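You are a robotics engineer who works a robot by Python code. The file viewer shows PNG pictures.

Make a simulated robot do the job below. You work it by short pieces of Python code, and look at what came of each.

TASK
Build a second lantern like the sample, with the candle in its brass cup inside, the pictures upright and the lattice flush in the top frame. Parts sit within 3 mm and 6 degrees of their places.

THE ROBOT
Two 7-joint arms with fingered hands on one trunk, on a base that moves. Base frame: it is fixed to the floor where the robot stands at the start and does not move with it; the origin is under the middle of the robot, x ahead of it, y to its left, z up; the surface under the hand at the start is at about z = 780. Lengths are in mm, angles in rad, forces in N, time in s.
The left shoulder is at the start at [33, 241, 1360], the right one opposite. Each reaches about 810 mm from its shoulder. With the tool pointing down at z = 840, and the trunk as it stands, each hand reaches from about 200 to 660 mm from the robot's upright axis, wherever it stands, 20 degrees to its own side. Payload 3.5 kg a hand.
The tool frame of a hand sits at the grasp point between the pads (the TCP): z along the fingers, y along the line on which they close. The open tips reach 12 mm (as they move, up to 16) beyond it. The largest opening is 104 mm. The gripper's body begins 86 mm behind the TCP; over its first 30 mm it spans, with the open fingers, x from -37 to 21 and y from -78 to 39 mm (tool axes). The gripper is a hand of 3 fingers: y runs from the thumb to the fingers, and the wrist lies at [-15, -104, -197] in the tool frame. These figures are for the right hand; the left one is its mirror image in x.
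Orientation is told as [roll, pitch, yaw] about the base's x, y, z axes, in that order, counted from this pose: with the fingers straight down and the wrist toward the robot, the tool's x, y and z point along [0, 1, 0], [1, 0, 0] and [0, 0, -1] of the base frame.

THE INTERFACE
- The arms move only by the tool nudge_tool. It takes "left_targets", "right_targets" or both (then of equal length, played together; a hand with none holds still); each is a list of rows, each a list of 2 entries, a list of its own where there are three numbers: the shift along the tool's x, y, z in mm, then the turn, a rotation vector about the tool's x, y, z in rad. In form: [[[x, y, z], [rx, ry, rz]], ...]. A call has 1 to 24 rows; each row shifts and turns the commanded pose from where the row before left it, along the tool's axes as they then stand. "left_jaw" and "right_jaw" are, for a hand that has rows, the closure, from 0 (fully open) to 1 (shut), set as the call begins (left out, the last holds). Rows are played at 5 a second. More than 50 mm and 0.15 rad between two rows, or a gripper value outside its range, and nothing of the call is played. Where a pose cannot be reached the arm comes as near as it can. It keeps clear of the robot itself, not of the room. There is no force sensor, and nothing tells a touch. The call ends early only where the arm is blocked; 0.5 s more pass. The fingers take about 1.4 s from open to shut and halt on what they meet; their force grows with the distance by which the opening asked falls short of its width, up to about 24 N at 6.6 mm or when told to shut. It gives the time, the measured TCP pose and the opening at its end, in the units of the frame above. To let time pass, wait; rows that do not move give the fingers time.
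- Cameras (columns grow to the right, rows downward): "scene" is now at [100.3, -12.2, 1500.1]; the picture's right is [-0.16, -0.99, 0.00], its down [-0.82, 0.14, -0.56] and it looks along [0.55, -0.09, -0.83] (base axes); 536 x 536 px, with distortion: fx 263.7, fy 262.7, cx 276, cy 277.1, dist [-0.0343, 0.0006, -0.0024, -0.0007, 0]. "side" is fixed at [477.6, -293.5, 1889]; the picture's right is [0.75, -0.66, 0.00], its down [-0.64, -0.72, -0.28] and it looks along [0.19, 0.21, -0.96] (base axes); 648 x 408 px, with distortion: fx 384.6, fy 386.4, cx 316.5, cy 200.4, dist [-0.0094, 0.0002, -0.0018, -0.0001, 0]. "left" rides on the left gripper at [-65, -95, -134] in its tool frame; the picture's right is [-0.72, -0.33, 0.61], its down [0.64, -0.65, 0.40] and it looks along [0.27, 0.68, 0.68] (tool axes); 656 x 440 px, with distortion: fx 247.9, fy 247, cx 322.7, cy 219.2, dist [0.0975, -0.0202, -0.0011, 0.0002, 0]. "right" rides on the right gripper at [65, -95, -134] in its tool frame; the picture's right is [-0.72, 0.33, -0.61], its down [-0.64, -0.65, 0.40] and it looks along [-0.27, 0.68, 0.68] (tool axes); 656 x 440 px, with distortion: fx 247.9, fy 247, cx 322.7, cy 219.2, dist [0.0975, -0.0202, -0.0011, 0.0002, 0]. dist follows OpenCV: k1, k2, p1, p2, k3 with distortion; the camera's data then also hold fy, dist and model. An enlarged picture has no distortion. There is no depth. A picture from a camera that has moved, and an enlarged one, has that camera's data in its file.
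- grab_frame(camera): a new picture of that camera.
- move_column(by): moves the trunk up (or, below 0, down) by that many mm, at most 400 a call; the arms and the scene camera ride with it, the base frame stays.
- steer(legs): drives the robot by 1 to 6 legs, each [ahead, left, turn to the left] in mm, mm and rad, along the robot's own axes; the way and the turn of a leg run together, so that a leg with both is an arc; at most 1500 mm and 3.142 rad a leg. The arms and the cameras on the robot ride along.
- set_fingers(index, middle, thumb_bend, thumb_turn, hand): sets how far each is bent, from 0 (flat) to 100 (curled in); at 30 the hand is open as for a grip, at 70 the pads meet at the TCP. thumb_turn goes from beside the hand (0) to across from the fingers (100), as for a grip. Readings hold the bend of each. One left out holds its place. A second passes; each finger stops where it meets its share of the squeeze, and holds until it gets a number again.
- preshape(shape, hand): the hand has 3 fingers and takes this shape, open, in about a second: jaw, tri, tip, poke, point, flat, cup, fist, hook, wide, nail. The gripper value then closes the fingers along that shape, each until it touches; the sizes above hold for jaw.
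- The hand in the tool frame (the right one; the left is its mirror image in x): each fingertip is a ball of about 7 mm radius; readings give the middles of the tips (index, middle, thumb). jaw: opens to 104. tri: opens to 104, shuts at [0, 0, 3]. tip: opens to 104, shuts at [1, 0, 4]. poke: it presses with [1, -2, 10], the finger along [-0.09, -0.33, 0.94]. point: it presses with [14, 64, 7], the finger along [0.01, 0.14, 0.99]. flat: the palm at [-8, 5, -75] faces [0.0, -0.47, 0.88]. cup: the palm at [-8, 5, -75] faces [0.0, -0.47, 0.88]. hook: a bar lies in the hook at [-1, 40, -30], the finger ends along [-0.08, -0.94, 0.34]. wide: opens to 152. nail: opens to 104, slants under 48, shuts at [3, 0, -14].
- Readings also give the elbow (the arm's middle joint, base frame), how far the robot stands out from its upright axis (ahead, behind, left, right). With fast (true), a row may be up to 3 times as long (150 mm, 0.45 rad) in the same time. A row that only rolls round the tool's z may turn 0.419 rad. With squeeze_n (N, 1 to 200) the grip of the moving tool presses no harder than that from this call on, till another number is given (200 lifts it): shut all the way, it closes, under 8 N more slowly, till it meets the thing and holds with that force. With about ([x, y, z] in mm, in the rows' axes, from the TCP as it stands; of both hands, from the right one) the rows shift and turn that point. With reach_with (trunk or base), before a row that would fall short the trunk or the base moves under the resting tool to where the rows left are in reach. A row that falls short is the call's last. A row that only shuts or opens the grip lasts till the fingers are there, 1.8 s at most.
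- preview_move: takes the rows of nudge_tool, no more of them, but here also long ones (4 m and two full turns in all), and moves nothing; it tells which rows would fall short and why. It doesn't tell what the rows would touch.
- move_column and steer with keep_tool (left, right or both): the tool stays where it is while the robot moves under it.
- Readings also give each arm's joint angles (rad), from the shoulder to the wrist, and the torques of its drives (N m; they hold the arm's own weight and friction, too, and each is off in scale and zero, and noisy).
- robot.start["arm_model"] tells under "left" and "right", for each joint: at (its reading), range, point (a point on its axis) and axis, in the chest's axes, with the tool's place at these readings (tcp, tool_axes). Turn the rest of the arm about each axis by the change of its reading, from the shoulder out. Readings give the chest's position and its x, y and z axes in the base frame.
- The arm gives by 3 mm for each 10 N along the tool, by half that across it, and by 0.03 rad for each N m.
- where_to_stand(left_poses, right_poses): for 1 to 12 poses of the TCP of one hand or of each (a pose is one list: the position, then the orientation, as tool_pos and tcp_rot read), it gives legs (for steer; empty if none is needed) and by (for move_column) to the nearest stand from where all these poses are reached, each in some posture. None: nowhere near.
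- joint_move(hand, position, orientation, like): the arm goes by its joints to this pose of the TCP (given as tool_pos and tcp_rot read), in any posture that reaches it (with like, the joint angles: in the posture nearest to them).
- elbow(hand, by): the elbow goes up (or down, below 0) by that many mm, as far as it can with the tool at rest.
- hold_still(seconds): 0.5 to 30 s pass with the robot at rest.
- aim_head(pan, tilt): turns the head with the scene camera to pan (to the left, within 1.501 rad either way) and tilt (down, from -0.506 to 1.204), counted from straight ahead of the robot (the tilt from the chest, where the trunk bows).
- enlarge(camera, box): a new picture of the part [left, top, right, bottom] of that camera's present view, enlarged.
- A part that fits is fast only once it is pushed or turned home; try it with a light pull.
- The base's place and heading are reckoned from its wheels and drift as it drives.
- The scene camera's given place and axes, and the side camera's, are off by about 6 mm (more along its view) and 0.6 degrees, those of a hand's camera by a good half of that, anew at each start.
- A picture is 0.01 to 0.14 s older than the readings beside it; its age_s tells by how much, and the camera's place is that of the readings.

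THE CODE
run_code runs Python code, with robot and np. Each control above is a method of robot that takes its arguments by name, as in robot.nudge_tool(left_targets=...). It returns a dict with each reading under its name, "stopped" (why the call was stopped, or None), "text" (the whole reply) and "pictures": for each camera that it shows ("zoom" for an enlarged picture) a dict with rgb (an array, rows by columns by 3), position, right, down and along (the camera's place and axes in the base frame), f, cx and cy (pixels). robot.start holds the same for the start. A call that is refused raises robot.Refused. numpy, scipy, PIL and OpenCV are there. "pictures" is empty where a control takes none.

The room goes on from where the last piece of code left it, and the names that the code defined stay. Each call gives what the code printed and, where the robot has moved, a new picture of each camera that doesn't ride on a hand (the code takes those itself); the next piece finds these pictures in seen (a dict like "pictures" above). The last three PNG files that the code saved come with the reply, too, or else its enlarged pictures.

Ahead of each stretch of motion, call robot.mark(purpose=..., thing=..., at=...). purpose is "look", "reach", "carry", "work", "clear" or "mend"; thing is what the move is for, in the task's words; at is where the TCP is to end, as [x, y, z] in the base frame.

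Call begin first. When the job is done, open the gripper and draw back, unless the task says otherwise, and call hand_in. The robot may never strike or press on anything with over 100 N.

Request:
begin()

```text
The code runs in /workdir/runs/start0.
time_s: 0.0
left_tool_pos: [406.9, 34.7, 1111.9]
left_tcp_rot: [-0.001, -0.001, -0.002]
left_opening: 103.6
left_shape: jaw
left_bend: [30.0, 30.0, 30.0, 97.0]
left_fingertips: [[-5.8, 58.2, 2.3], [10.5, 58.7, 3.1], [0.0, -59.4, 1.8]]
left_joint angles: [0.457, -0.14, -0.635, 2.119, -0.269, -2.002, 0.492]
left_joint torques: [8.55, -3.82, 0.99, 2.82, -0.14, 0.36, 0.12]
left_elbow: [173.9, 182.8, 1098.0]
right_tool_pos: [397.0, -254.7, 1074.9]
right_tcp_rot: [-0.001, 0.001, -0.001]
right_opening: 103.6
right_shape: jaw
right_bend: [30.0, 30.0, 30.0, 97.0]
right_fingertips: [[6.0, 58.8, 3.2], [-10.7, 59.1, 3.7], [-0.1, -59.2, 2.0]]
right_joint angles: [0.173, 0.407, -0.087, 2.36, 0.314, -1.777, 0.351]
right_joint torques: [8.96, 4.05, 2.61, 4.25, -0.19, 0.32, 0.05]
right_elbow: [99.9, -358.9, 1088.1]
trunk travel left (down, up): [-455.0, 299.0]
robot x, y, heading: [-1.7, 1.9, 0.001]
stands out: [484.0, 240.0, 300.0, 423.0]
chest position: [14.3, -0.0, 1361.0]
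chest axes: [[0.9993, 0.0, -0.037], [0.0, 1.0, 0.0], [0.037, 0.0, 0.9993]]
head pan, tilt: [-0.166, 0.979]
at 0 s; pictures: scene, side
```

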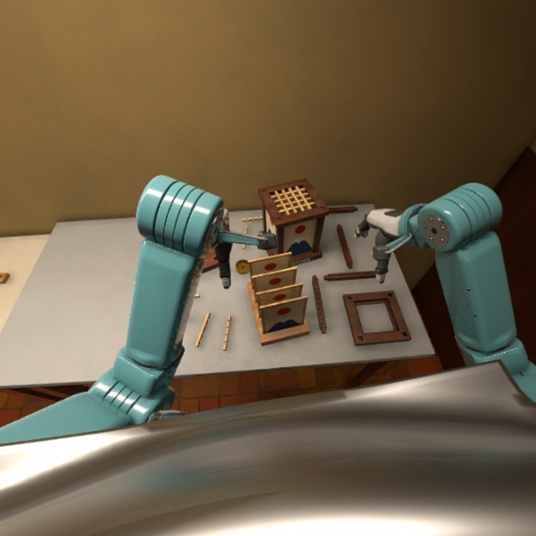

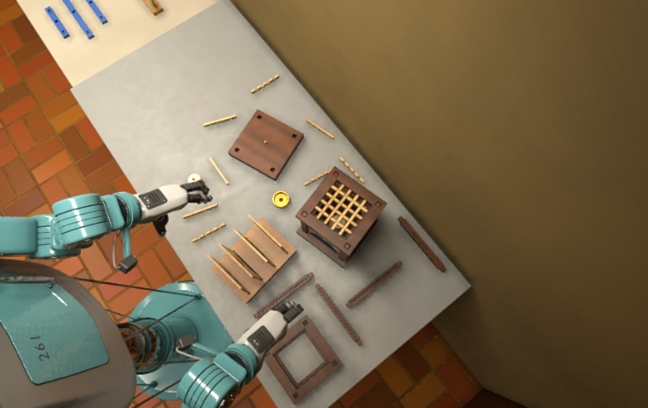

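```python
import numpy as np, cv2
from PIL import Image
print(robot.start.keys())
print(robot.start['arm_model'])
for k,v in robot.start['pictures'].items():
    print(k,{a:b for a,b in v.items() if a!='rgb'})
r=robot.enlarge(camera='side',box=[280,150,400,270])
print(r['text'])
print({a:b for a,b in r['pictures']['zoom'].items() if a!='rgb'}, r['pictures']['zoom']['rgb'].shape)
r=robot.enlarge(camera='scene',box=[240,165,350,275])
r=robot.enlarge(camera='scene',box=[230,240,340,350])
```

```text
dict_keys(['stopped', 'text', 'time_s', 'left_tool_pos', 'left_tcp_rot', 'left_opening', 'left_shape', 'left_bend', 'left_fingertips', 'left_joint angles', 'left_joint torques', 'left_elbow', 'right_tool_pos', 'right_tcp_rot', 'right_opening', 'right_shape', 'right_bend', 'right_fingertips', 'right_joint angles', 'right_joint torques', 'right_elbow', 'trunk travel left (down, up)', 'robot x, y, heading', 'stands out', 'chest position', 'chest axes', 'head pan, tilt', 'pictures', 'arm_model'])
{'left': {'at': [0.45745, -0.13893, -0.63547, 2.11831, -0.26878, -2.00137, 0.49271], 'range': [[-1.15192, 2.96706], [-0.40143, 2.56563], [-2.56563, 2.56563], [0.03491, 2.51327], [-2.86234, 2.86234], [-2.00713, 2.00713], [-3.00197, 3.00197]], 'point': [[20.0, 173.5, 0.0], [20.0, 240.5, 0.0], [59.6, 228.0, -80.4], [171.6, 181.8, -255.7], [224.5, 131.4, -197.2], [292.2, 50.0, -40.2], [326.9, 50.0, -82.9]], 'axis': [[0.0, -1.0, 0.0], [0.8972, 0.0, 0.4416], [-0.4374, 0.1386, 0.8885], [-0.5818, -0.797, -0.1621], [-0.3578, 0.4298, -0.829], [-0.367, -0.8811, -0.2984], [-0.6309, 0.0, 0.7758]], 'slides': [False, False, False, False, False, False, False], 'tcp': [403.9, 34.9, -233.5], 'tool_axes': [[0.0, 1.0, 0.0], [0.9993, 0.0, 0.037], [0.037, 0.0, -0.9993]]}, 'right': {'at': [0.17209, 0.40719, -0.08657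, 2.35934, 0.31364, -1.77622, 0.35081], 'range': [[-1.15192, 2.96706], [-0.40143, 2.56563], [-2.56563, 2.56563], [0.03491, 2.51327], [-2.86234, 2.86234], [-2.00713, 2.00713], [-3.00197, 3.00197]], 'point': [[20.0, -173.5, 0.0], [20.0, -240.5, 0.0], [34.2, -276.4, -81.9], [95.8, -357.7, -268.9], [171.2, -334.1, -218.7], [281.8, -270.3, -78.9], [316.5, -270.3, -121.6]], 'axis': [[0.0, -1.0, 0.0], [-0.9852, 0.0, -0.1713], [0.1573, -0.396, -0.9047], [0.0176, -0.9148, 0.4035], [0.5845, 0.3369, 0.7382], [0.2671, -0.9389, 0.217], [0.6309, 0.0001, -0.7759]], 'slides': [False, False, False, False, False, False, False], 'tcp': [393.5, -255.2, -272.2], 'tool_axes': [[-0.0004, 1.0, -0.0002], [0.9993, 0.0005, 0.0369], [0.0369, -0.0002, -0.9993]]}}
scene {'position': array([ 100.3,  -12.2, 1500.1]), 'right': array([-0.1649, -0.9863,  0.    ]), 'down': array([-0.819 ,  0.1369, -0.5573]), 'along': array([ 0.5496, -0.0919, -0.8303]), 'f': 263.7, 'cx': 276.0, 'cy': 277.1, 'fy': 262.7, 'dist': array([-0.0343,  0.0006, -0.0024, -0.0007,  0.    ]), 'model': 'radial', 'age_s': 0.078}
right {'position': array([ 301.2, -191.2, 1209.2]), 'right': array([ 0.3263, -0.7192,  0.6135]), 'down': array([-0.6525, -0.6409, -0.4043]), 'along': array([ 0.684 , -0.2684, -0.6783]), 'f': 247.9, 'cx': 322.7, 'cy': 219.2, 'fy': 247.0, 'dist': array([ 0.0975, -0.0202, -0.0011,  0.0002,  0.    ]), 'model': 'radial', 'age_s': 0.084}
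left {'position': array([ 313.3,  -30. , 1247.9]), 'right': array([-0.3264, -0.7196, -0.6128]), 'down': array([-0.6531,  0.6404, -0.4041]), 'along': array([ 0.6833,  0.2684, -0.6791]), 'f': 247.9, 'cx': 322.7, 'cy': 219.2, 'fy': 247.0, 'dist': array([ 0.0975, -0.0202, -0.0011,  0.0002,  0.    ]), 'model': 'radial', 'age_s': 0.069}
side {'position': array([ 477.6, -293.5, 1889. ]), 'right': array([ 0.747 , -0.6648,  0.    ]), 'down': array([-0.6381, -0.717 , -0.2806]), 'along': array([ 0.1865,  0.2096, -0.9598]), 'f': 384.6, 'cx': 316.5, 'cy': 200.4, 'fy': 386.4, 'dist': array([-0.0094,  0.0002, -0.0018, -0.0001,  0.    ]), 'model': 'radial', 'age_s': 0.081}
3.43 times; it has an f, cx and cy of its own
{'position': array([ 477.6, -293.5, 1889. ]), 'right': array([ 0.747 , -0.6648,  0.    ]), 'down': array([-0.6381, -0.717 , -0.2806]), 'along': array([ 0.1865,  0.2096, -0.9598]), 'f': 1320.1, 'cx': 243.1, 'cy': 172.1, 'age_s': 0.081} (411, 648, 3)
at 0 s; pictures: 002_zoom.png, 003_zoom.png, 004_zoom.png
```

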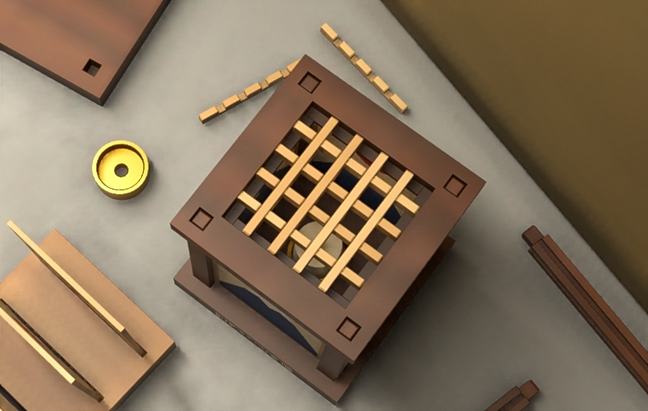

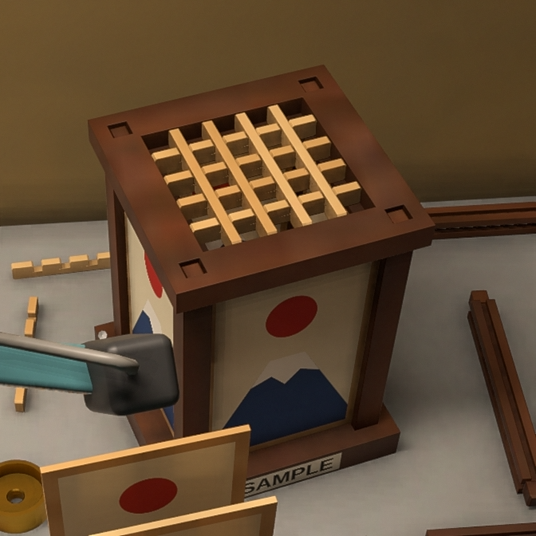

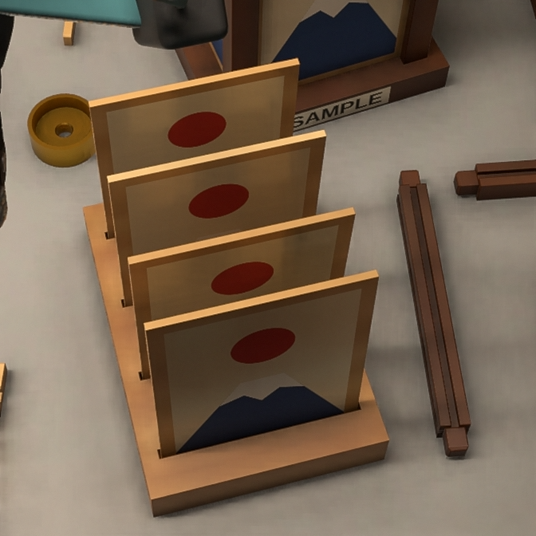

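```python
Z={}
def zoom(cam,box,name=None):
    r=robot.enlarge(camera=cam,box=list(box))
    p=r['pictures']['zoom']
    if name: Z[name]=p
    return p
zoom('side',[215,100,315,190],'s_base')
zoom('side',[250,305,350,408],'s_top')
zoom('side',[175,145,245,250],'s_left')
```

```text
at 0 s; pictures: 005_zoom.png, 006_zoom.png, 007_zoom.png
```

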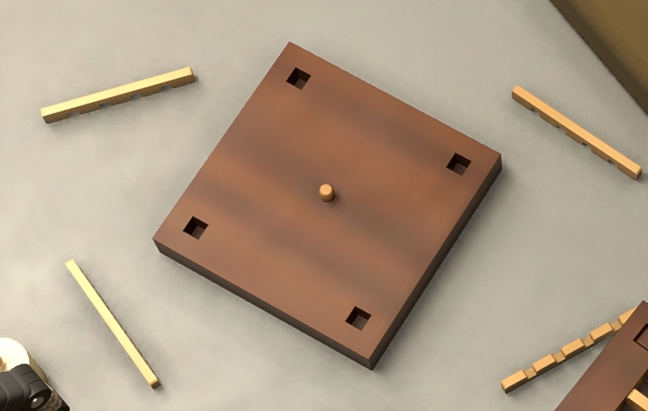

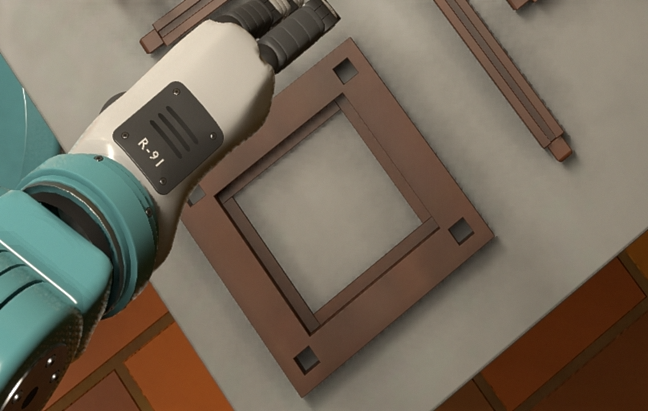

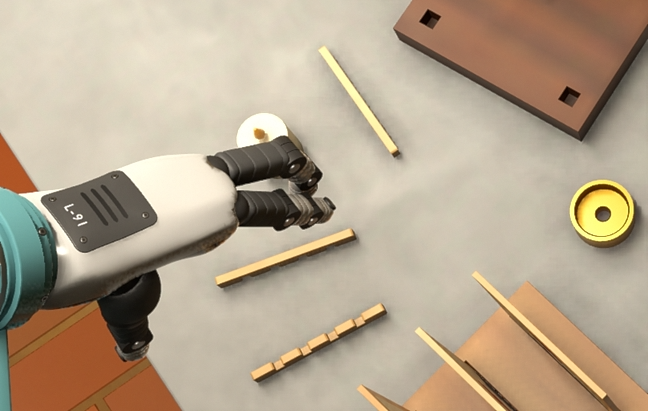

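```python
zoom('side',[245,255,370,355],'s_posts1')
zoom('side',[340,205,455,315],'s_posts2')
zoom('side',[195,65,345,150],'s_bars')
```

```text
at 0 s; pictures: 008_zoom.png, 009_zoom.png, 010_zoom.png
```

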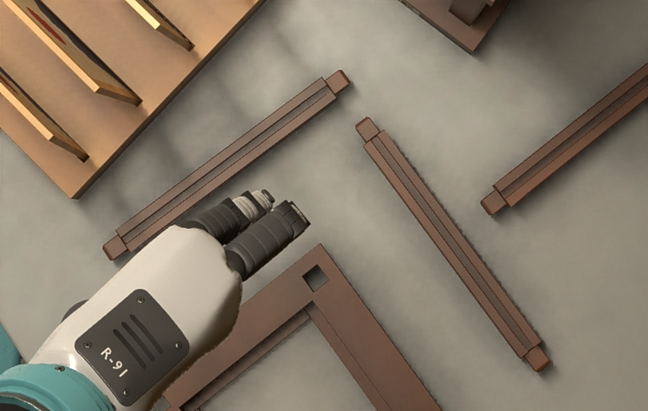

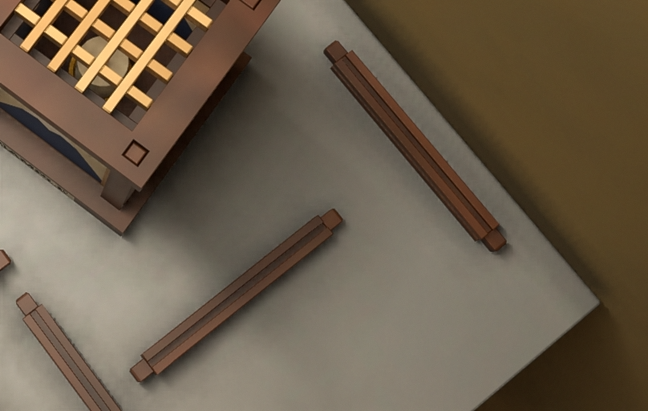

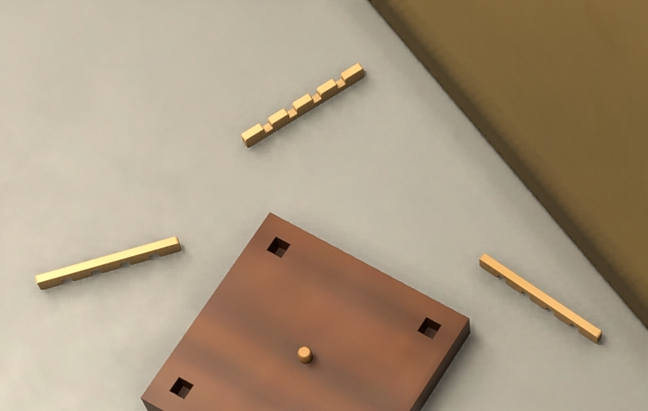

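```python
def save(p,name):
    Image.fromarray(np.asarray(p['rgb']).astype(np.uint8)).save(name)
r=robot.grab_frame(camera='left'); print(r['pictures'].keys()); L0=r['pictures']['left']; save(L0,'L0.png')
r=robot.grab_frame(camera='right'); R0=r['pictures']['right']; save(R0,'R0.png')
```

```text
dict_keys(['left'])
at 0 s; pictures: L0.png, R0.png
```

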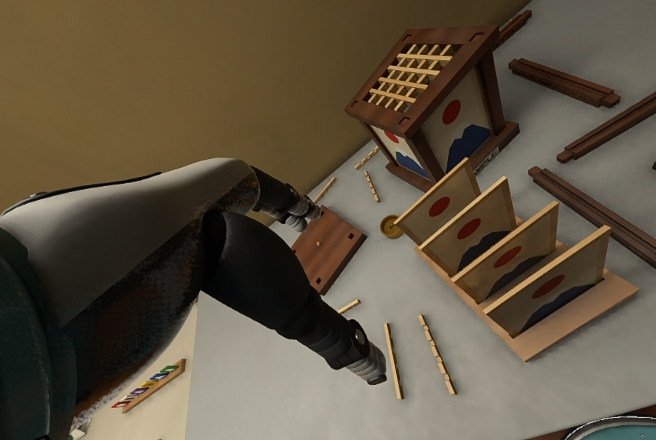

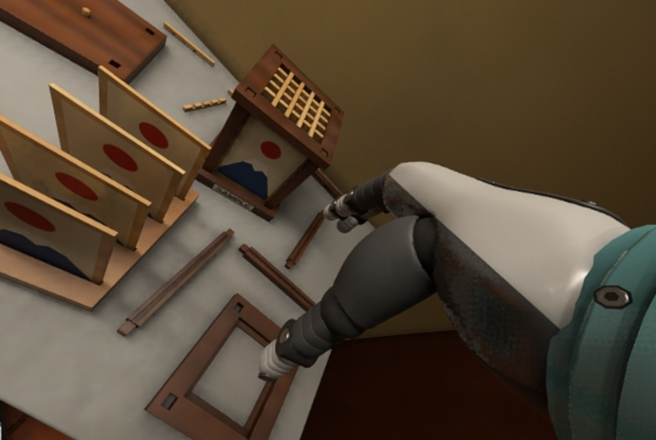

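```python
import pickle
def ray(p,u,v):
    if 'dist' in p and p.get('dist') is not None:
        K=np.array([[p['f'],0,p['cx']],[0,p.get('fy',p['f']),p['cy']],[0,0,1]])
        xy=cv2.undistortPoints(np.array([[[u,v]]],float),K,np.array(p['dist'],float))[0,0]
    else:
        xy=np.array([(u-p['cx'])/p['f'],(v-p['cy'])/p['f']])
    d=np.array(p['right'])*xy[0]+np.array(p['down'])*xy[1]+np.array(p['along'])
    return np.array(p['position'],float),d/np.linalg.norm(d)
def onz(p,u,v,z):
    o,d=ray(p,u,v); return o+d*(z-o[2])/d[2]
def proj(p,X):
    X=np.atleast_2d(np.array(X,float))
    R=np.array([p['right'],p['down'],p['along']],float)
    c=(X-np.array(p['position']))@R.T
    x=c[:,0]/c[:,2]; y=c[:,1]/c[:,2]
    if 'dist' in p and p.get('dist') is not None:
        k1,k2,p1,p2,k3=p['dist']; r2=x*x+y*y; s=1+k1*r2+k2*r2*r2+k3*r2**3
        x,y=x*s+2*p1*x*y+p2*(r2+2*x*x), y*s+p1*(r2+2*y*y)+2*p2*x*y
        return np.c_[x*p['f']+p['cx'],y*p.get('fy',p['f'])+p['cy']]
    return np.c_[x*p['f']+p['cx'],y*p['f']+p['cy']]
def tri(*obs):
    A=np.zeros((3,3));b=np.zeros(3);rs=[]
    for p,u,v in obs:
        o,d=ray(p,u,v);M=np.eye(3)-np.outer(d,d);A+=M;b+=M@o;rs.append((o,M))
    X=np.linalg.solve(A,b)
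    return X,[float(np.linalg.norm(M@(X-o))) for o,M in rs]
np.set_printoptions(precision=2,suppress=True,linewidth=160)
def gam(img,g=0.6):
    return (255*(np.asarray(img)/255.)**g).astype(np.uint8)
def show(p,name,g=0.7,s=1.5,crop=None):
    im=gam(p['rgb'],g)
    if crop is not None: im=im[crop[1]:crop[3],crop[0]:crop[2]]
    im=cv2.resize(im,None,fx=s,fy=s,interpolation=cv2.INTER_CUBIC)
    Image.fromarray(im).save(name)
p=zoom('scene',[305,255,385,335],'c_posts1');show(p,'a.png',0.55,1.7)
p=zoom('scene',[315,195,395,275],'c_posts2');show(p,'b.png',0.55,1.7)
p=zoom('scene',[330,275,420,365],'c_top');show(p,'c.png',0.55,1.7)
```

```text
at 0 s; pictures: a.png, b.png, c.png
```

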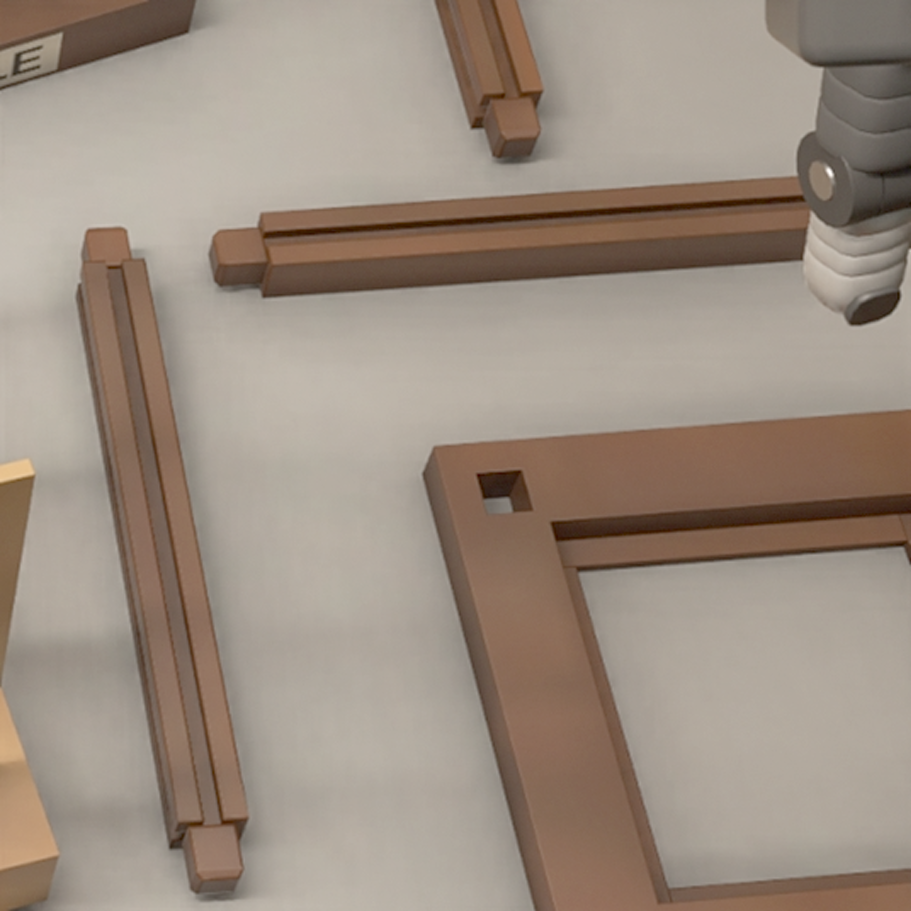

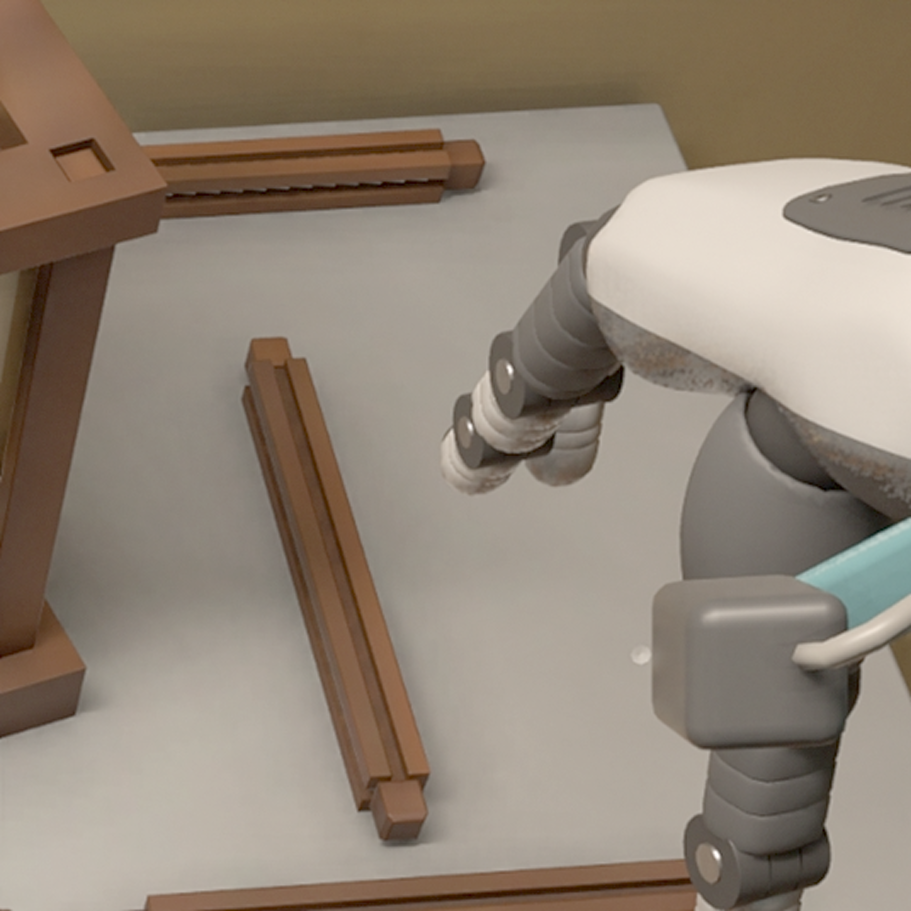

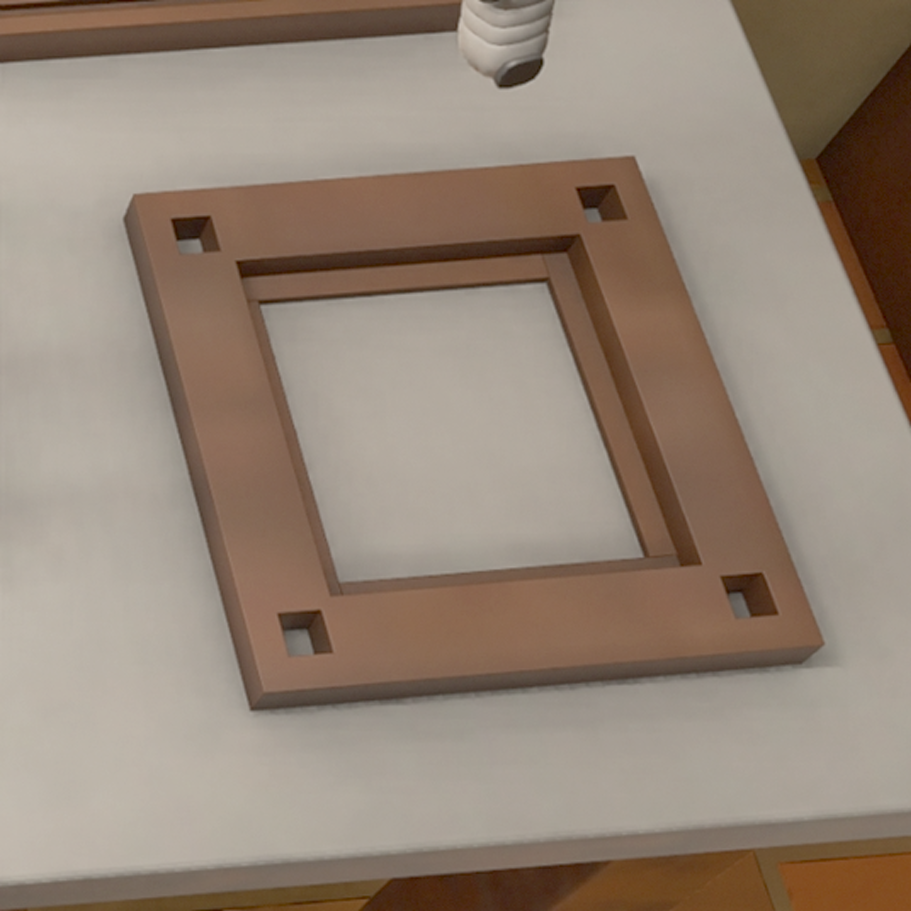

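```python
p=zoom('right',[105,215,325,345],'r_posts1');show(p,'a.png',0.55,1.7)
p=zoom('right',[260,155,370,280],'r_posts2');show(p,'b.png',0.55,1.7)
p=zoom('left',[490,0,656,190],'l_posts');show(p,'c.png',0.55,1.7)
```

```text
at 0 s; pictures: a.png, b.png, c.png
```

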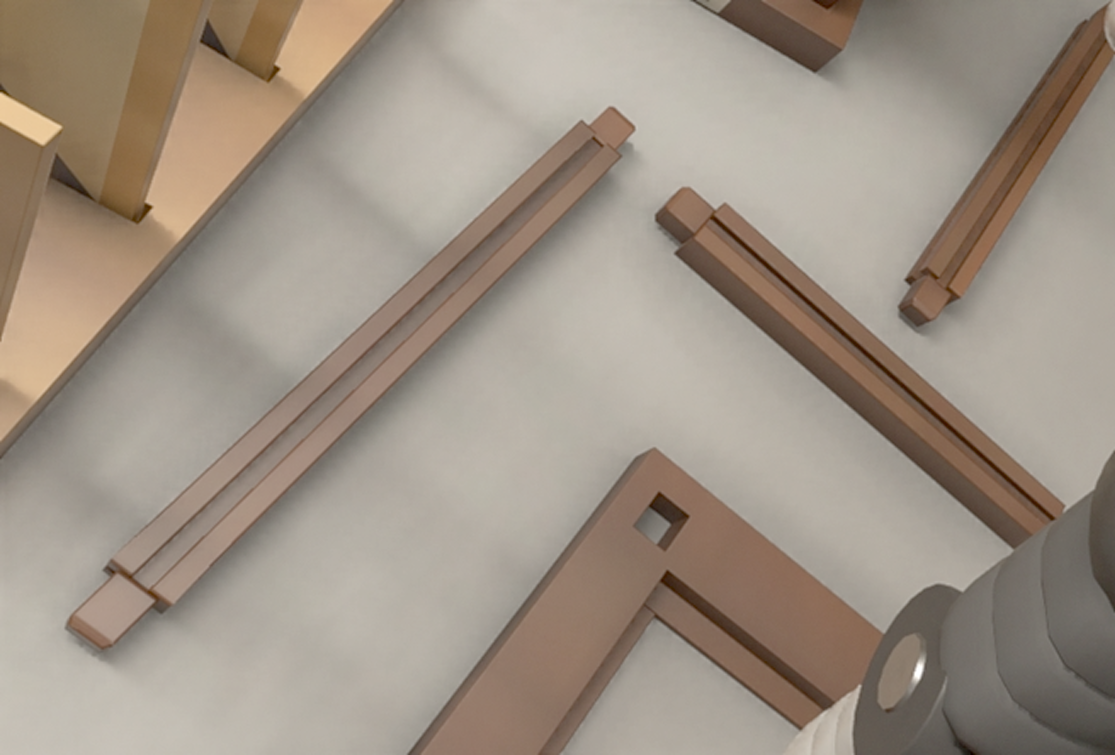

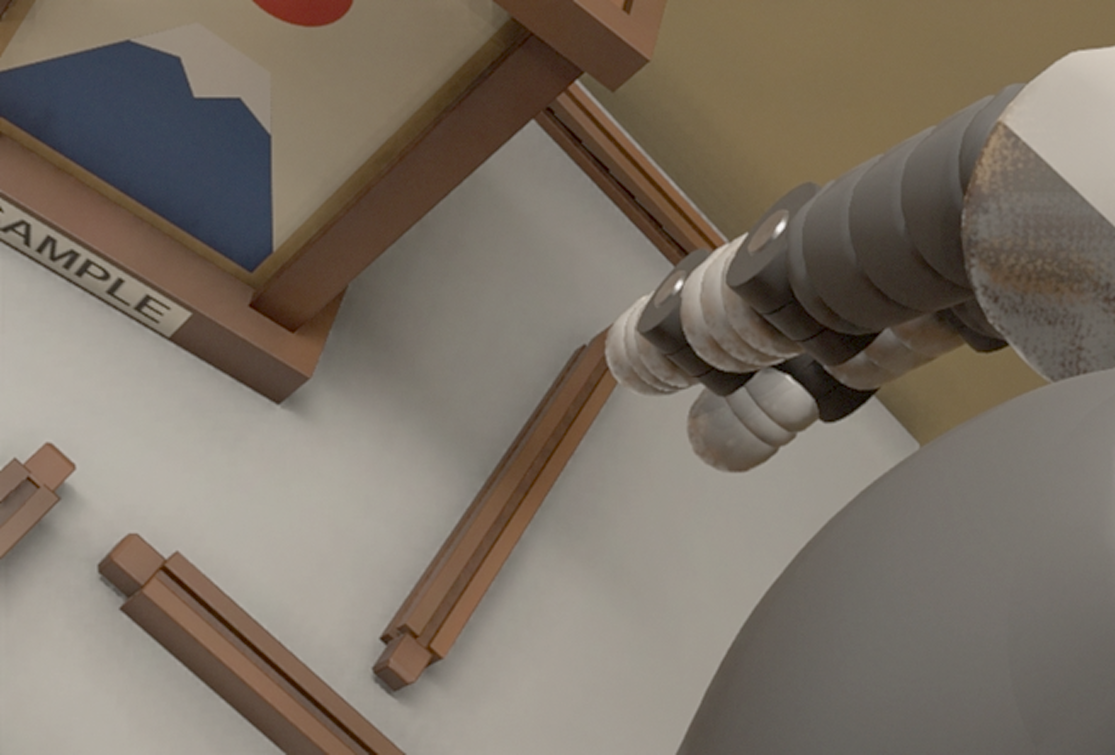

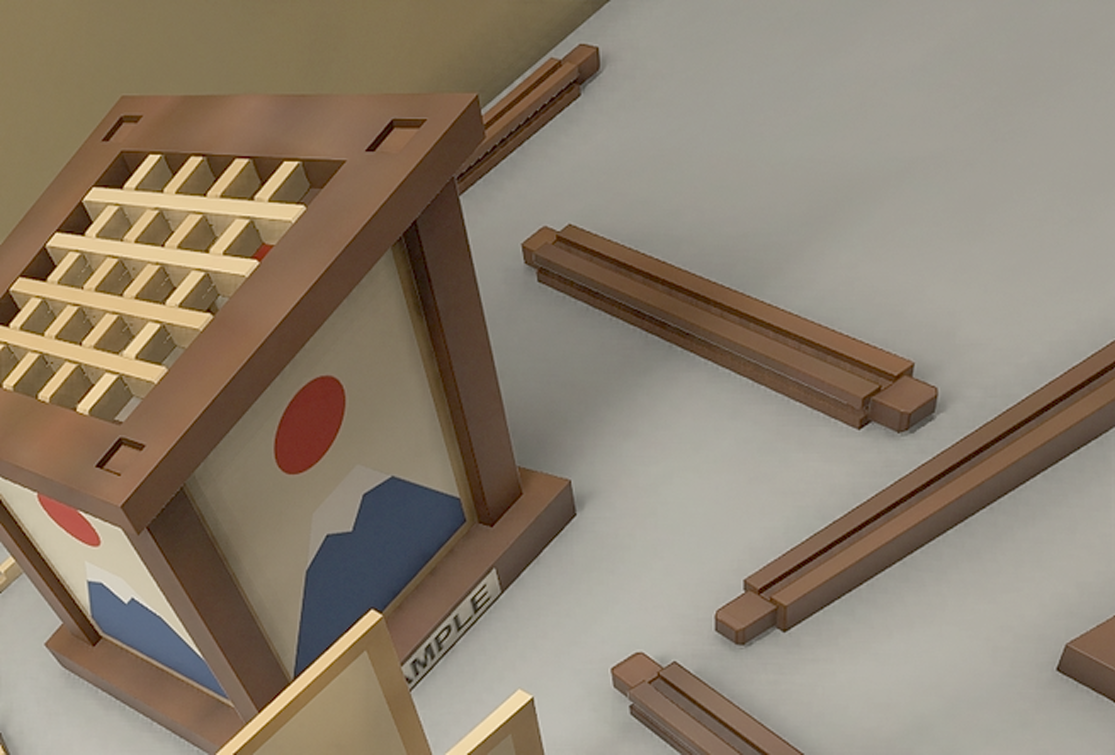

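```python
p=zoom('left',[340,15,525,200],'l_sample');show(p,'a.png',0.6,2)
p=zoom('right',[190,40,355,225],'r_sample');show(p,'b.png',0.6,2)
p=zoom('side',[295,163,395,270],'s_sample');show(p,'c.png',0.6,2)
```

```text
at 0 s; pictures: a.png, b.png, c.png
```

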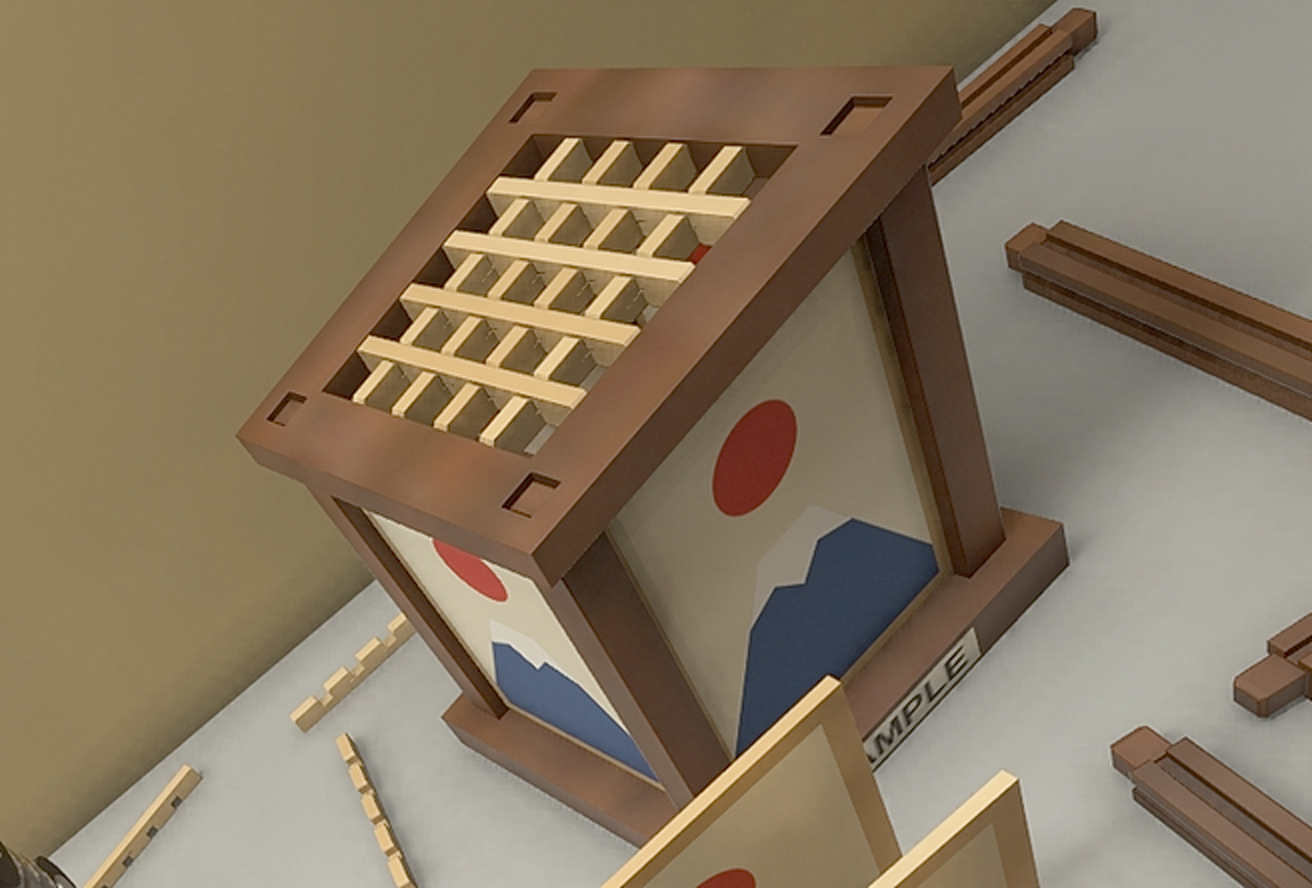

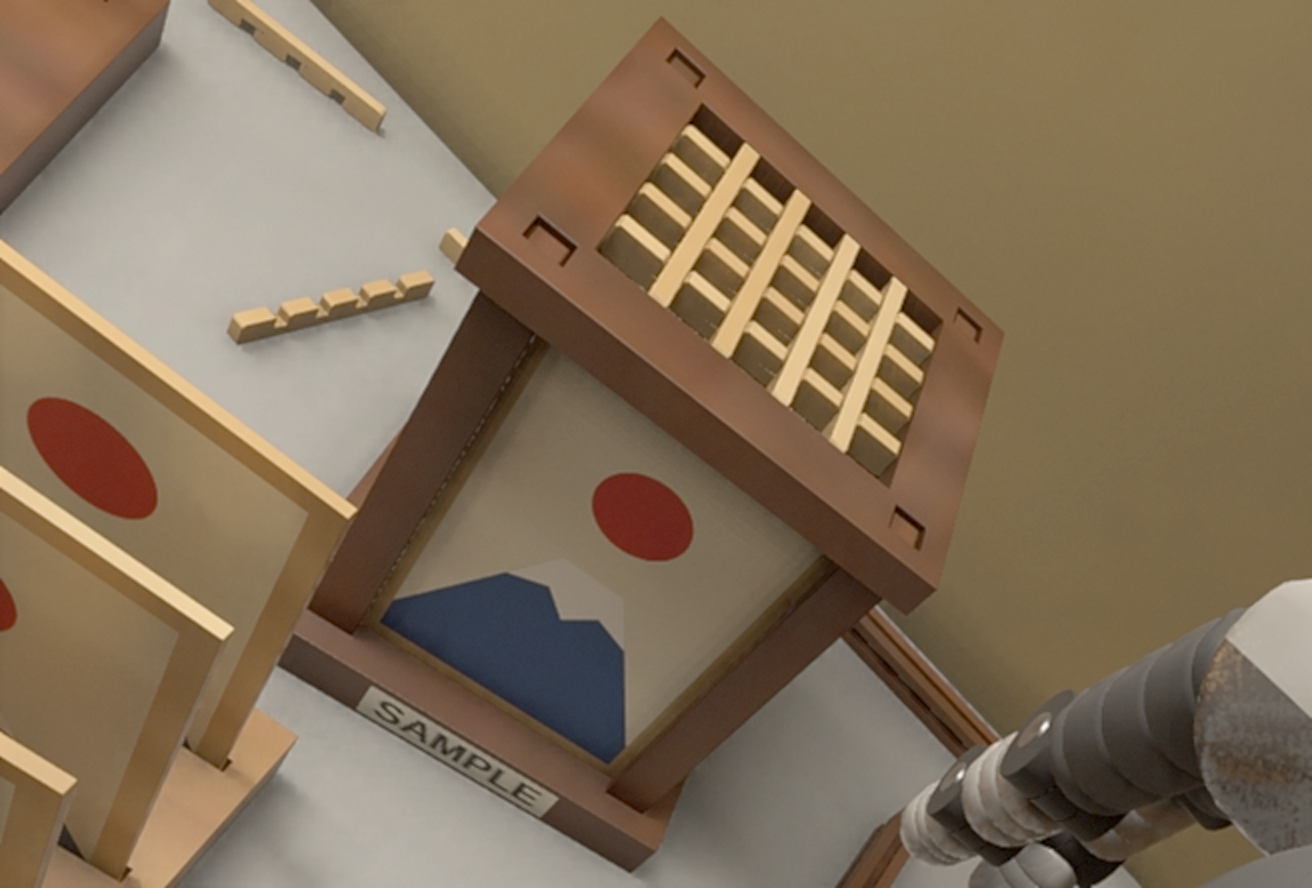

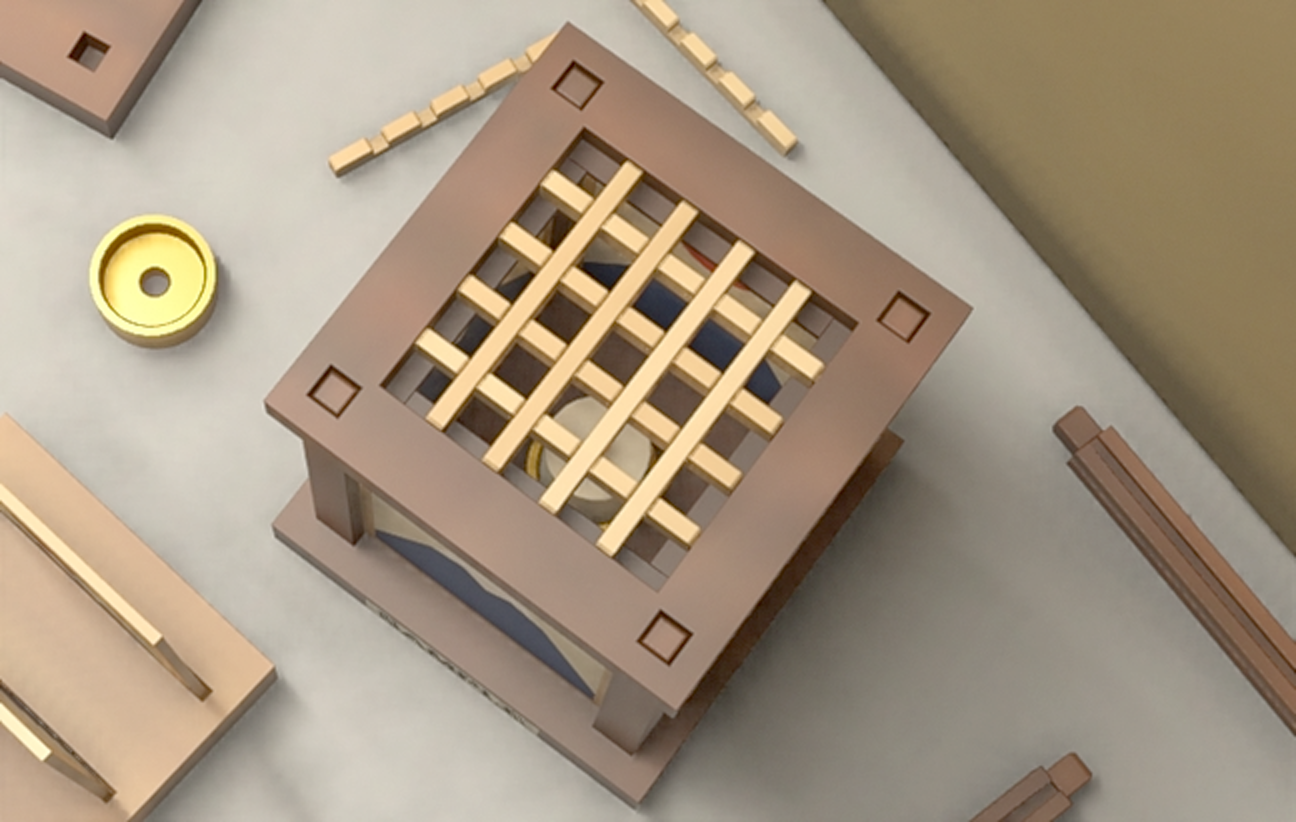

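```python
p=zoom('left',[320,290,480,410],'l_bars');show(p,'a.png',0.8,2)
p=zoom('left',[280,165,420,300],'l_base');show(p,'b.png',0.8,2)
p=zoom('right',[0,0,230,120],'r_base');show(p,'c.png',0.8,2)
```

```text
at 0 s; pictures: a.png, b.png, c.png
```

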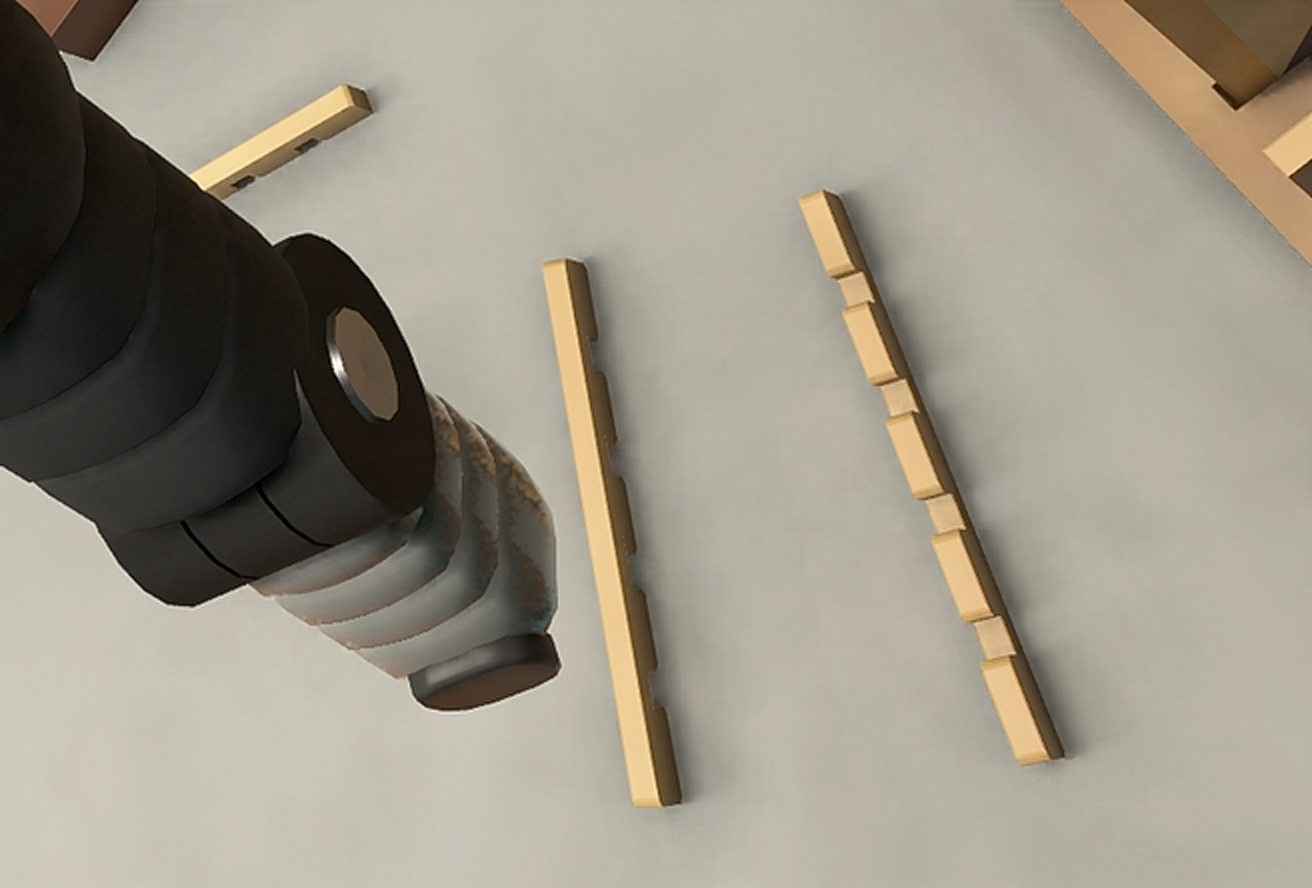

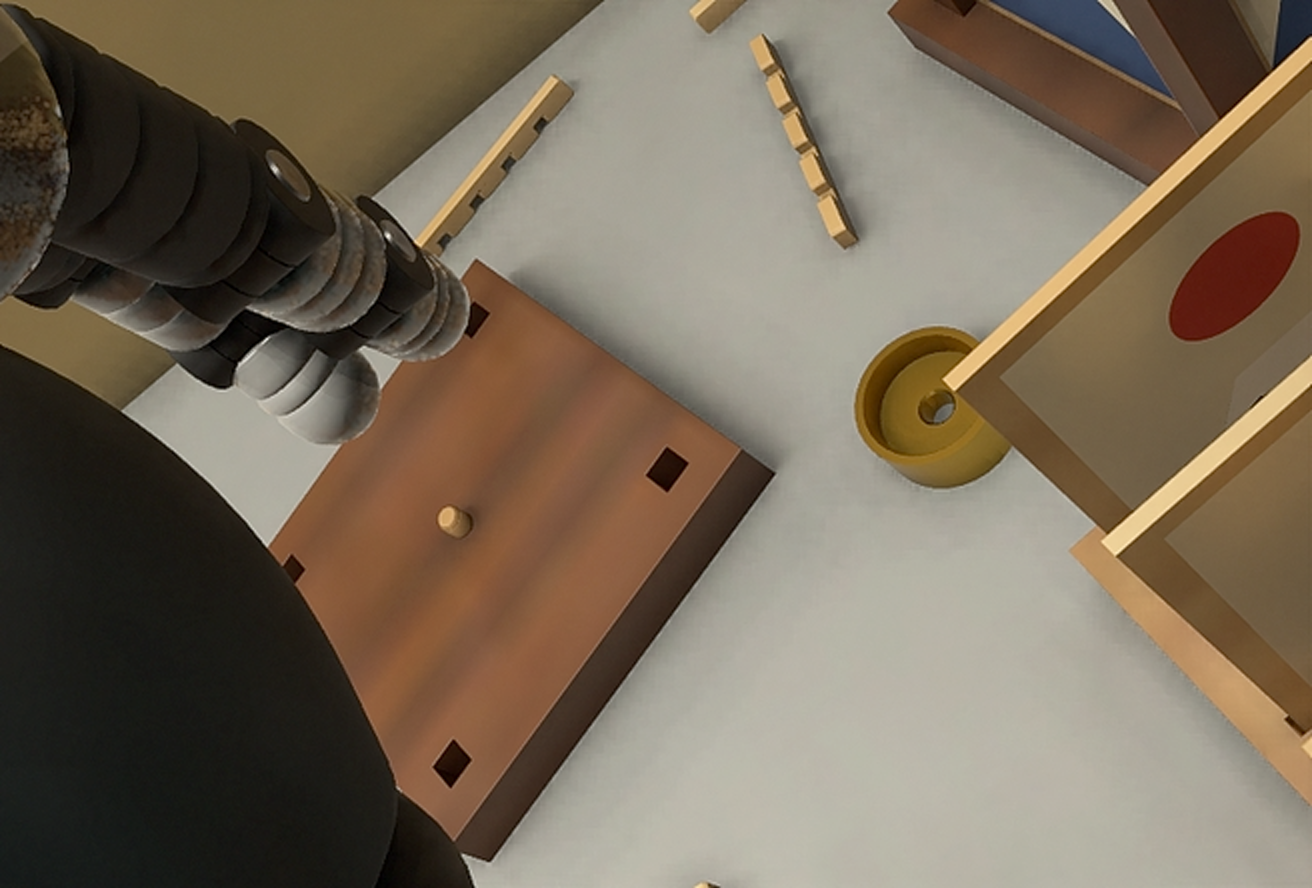

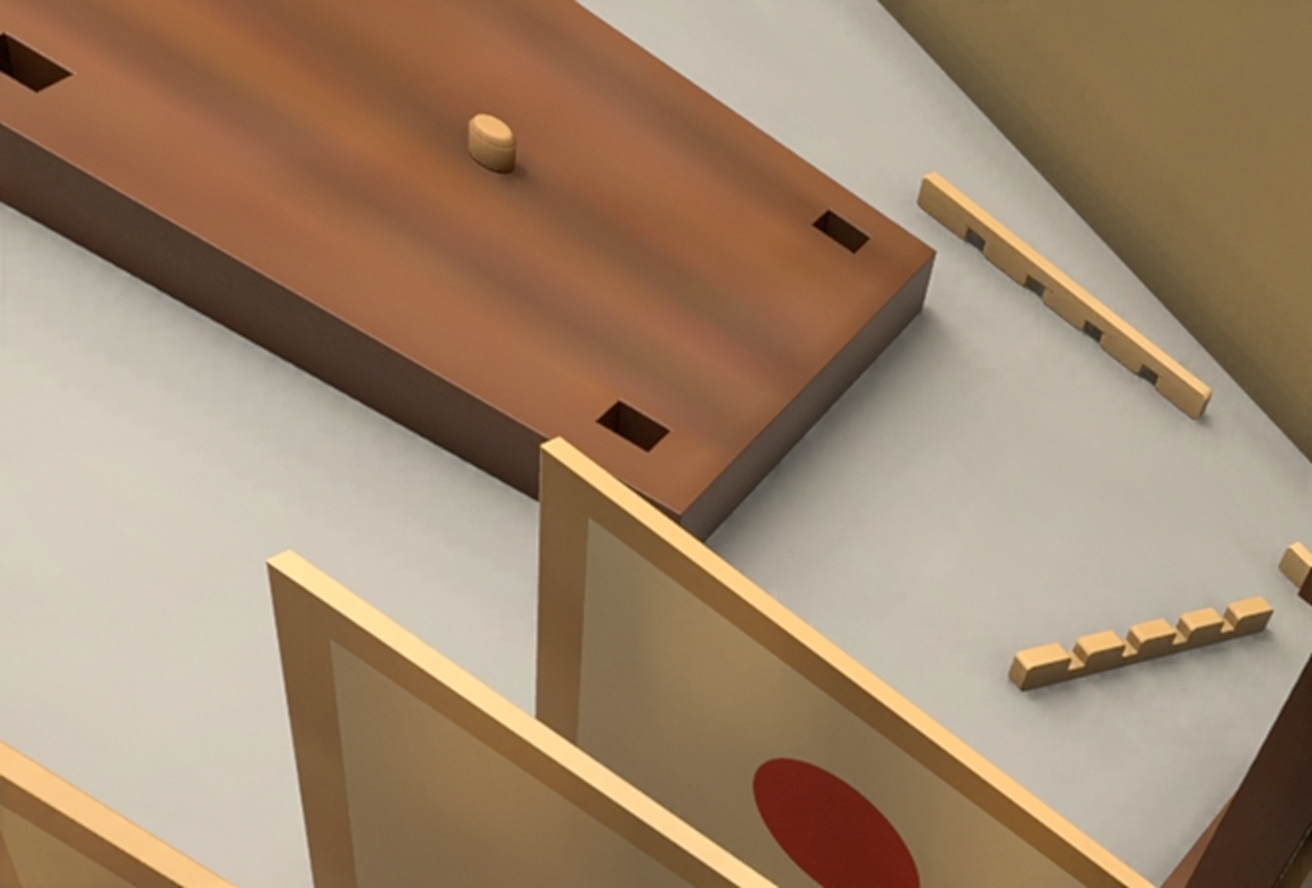

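```python
p=zoom('scene',[175,280,255,360],'c_bars');show(p,'a.png',0.8,1.8)
p=zoom('scene',[190,200,280,290],'c_base');show(p,'b.png',0.8,1.8)
p=zoom('side',[200,205,305,310],'s_rack');show(p,'c.png',0.8,2)
```

```text
at 0 s; pictures: a.png, b.png, c.png
```

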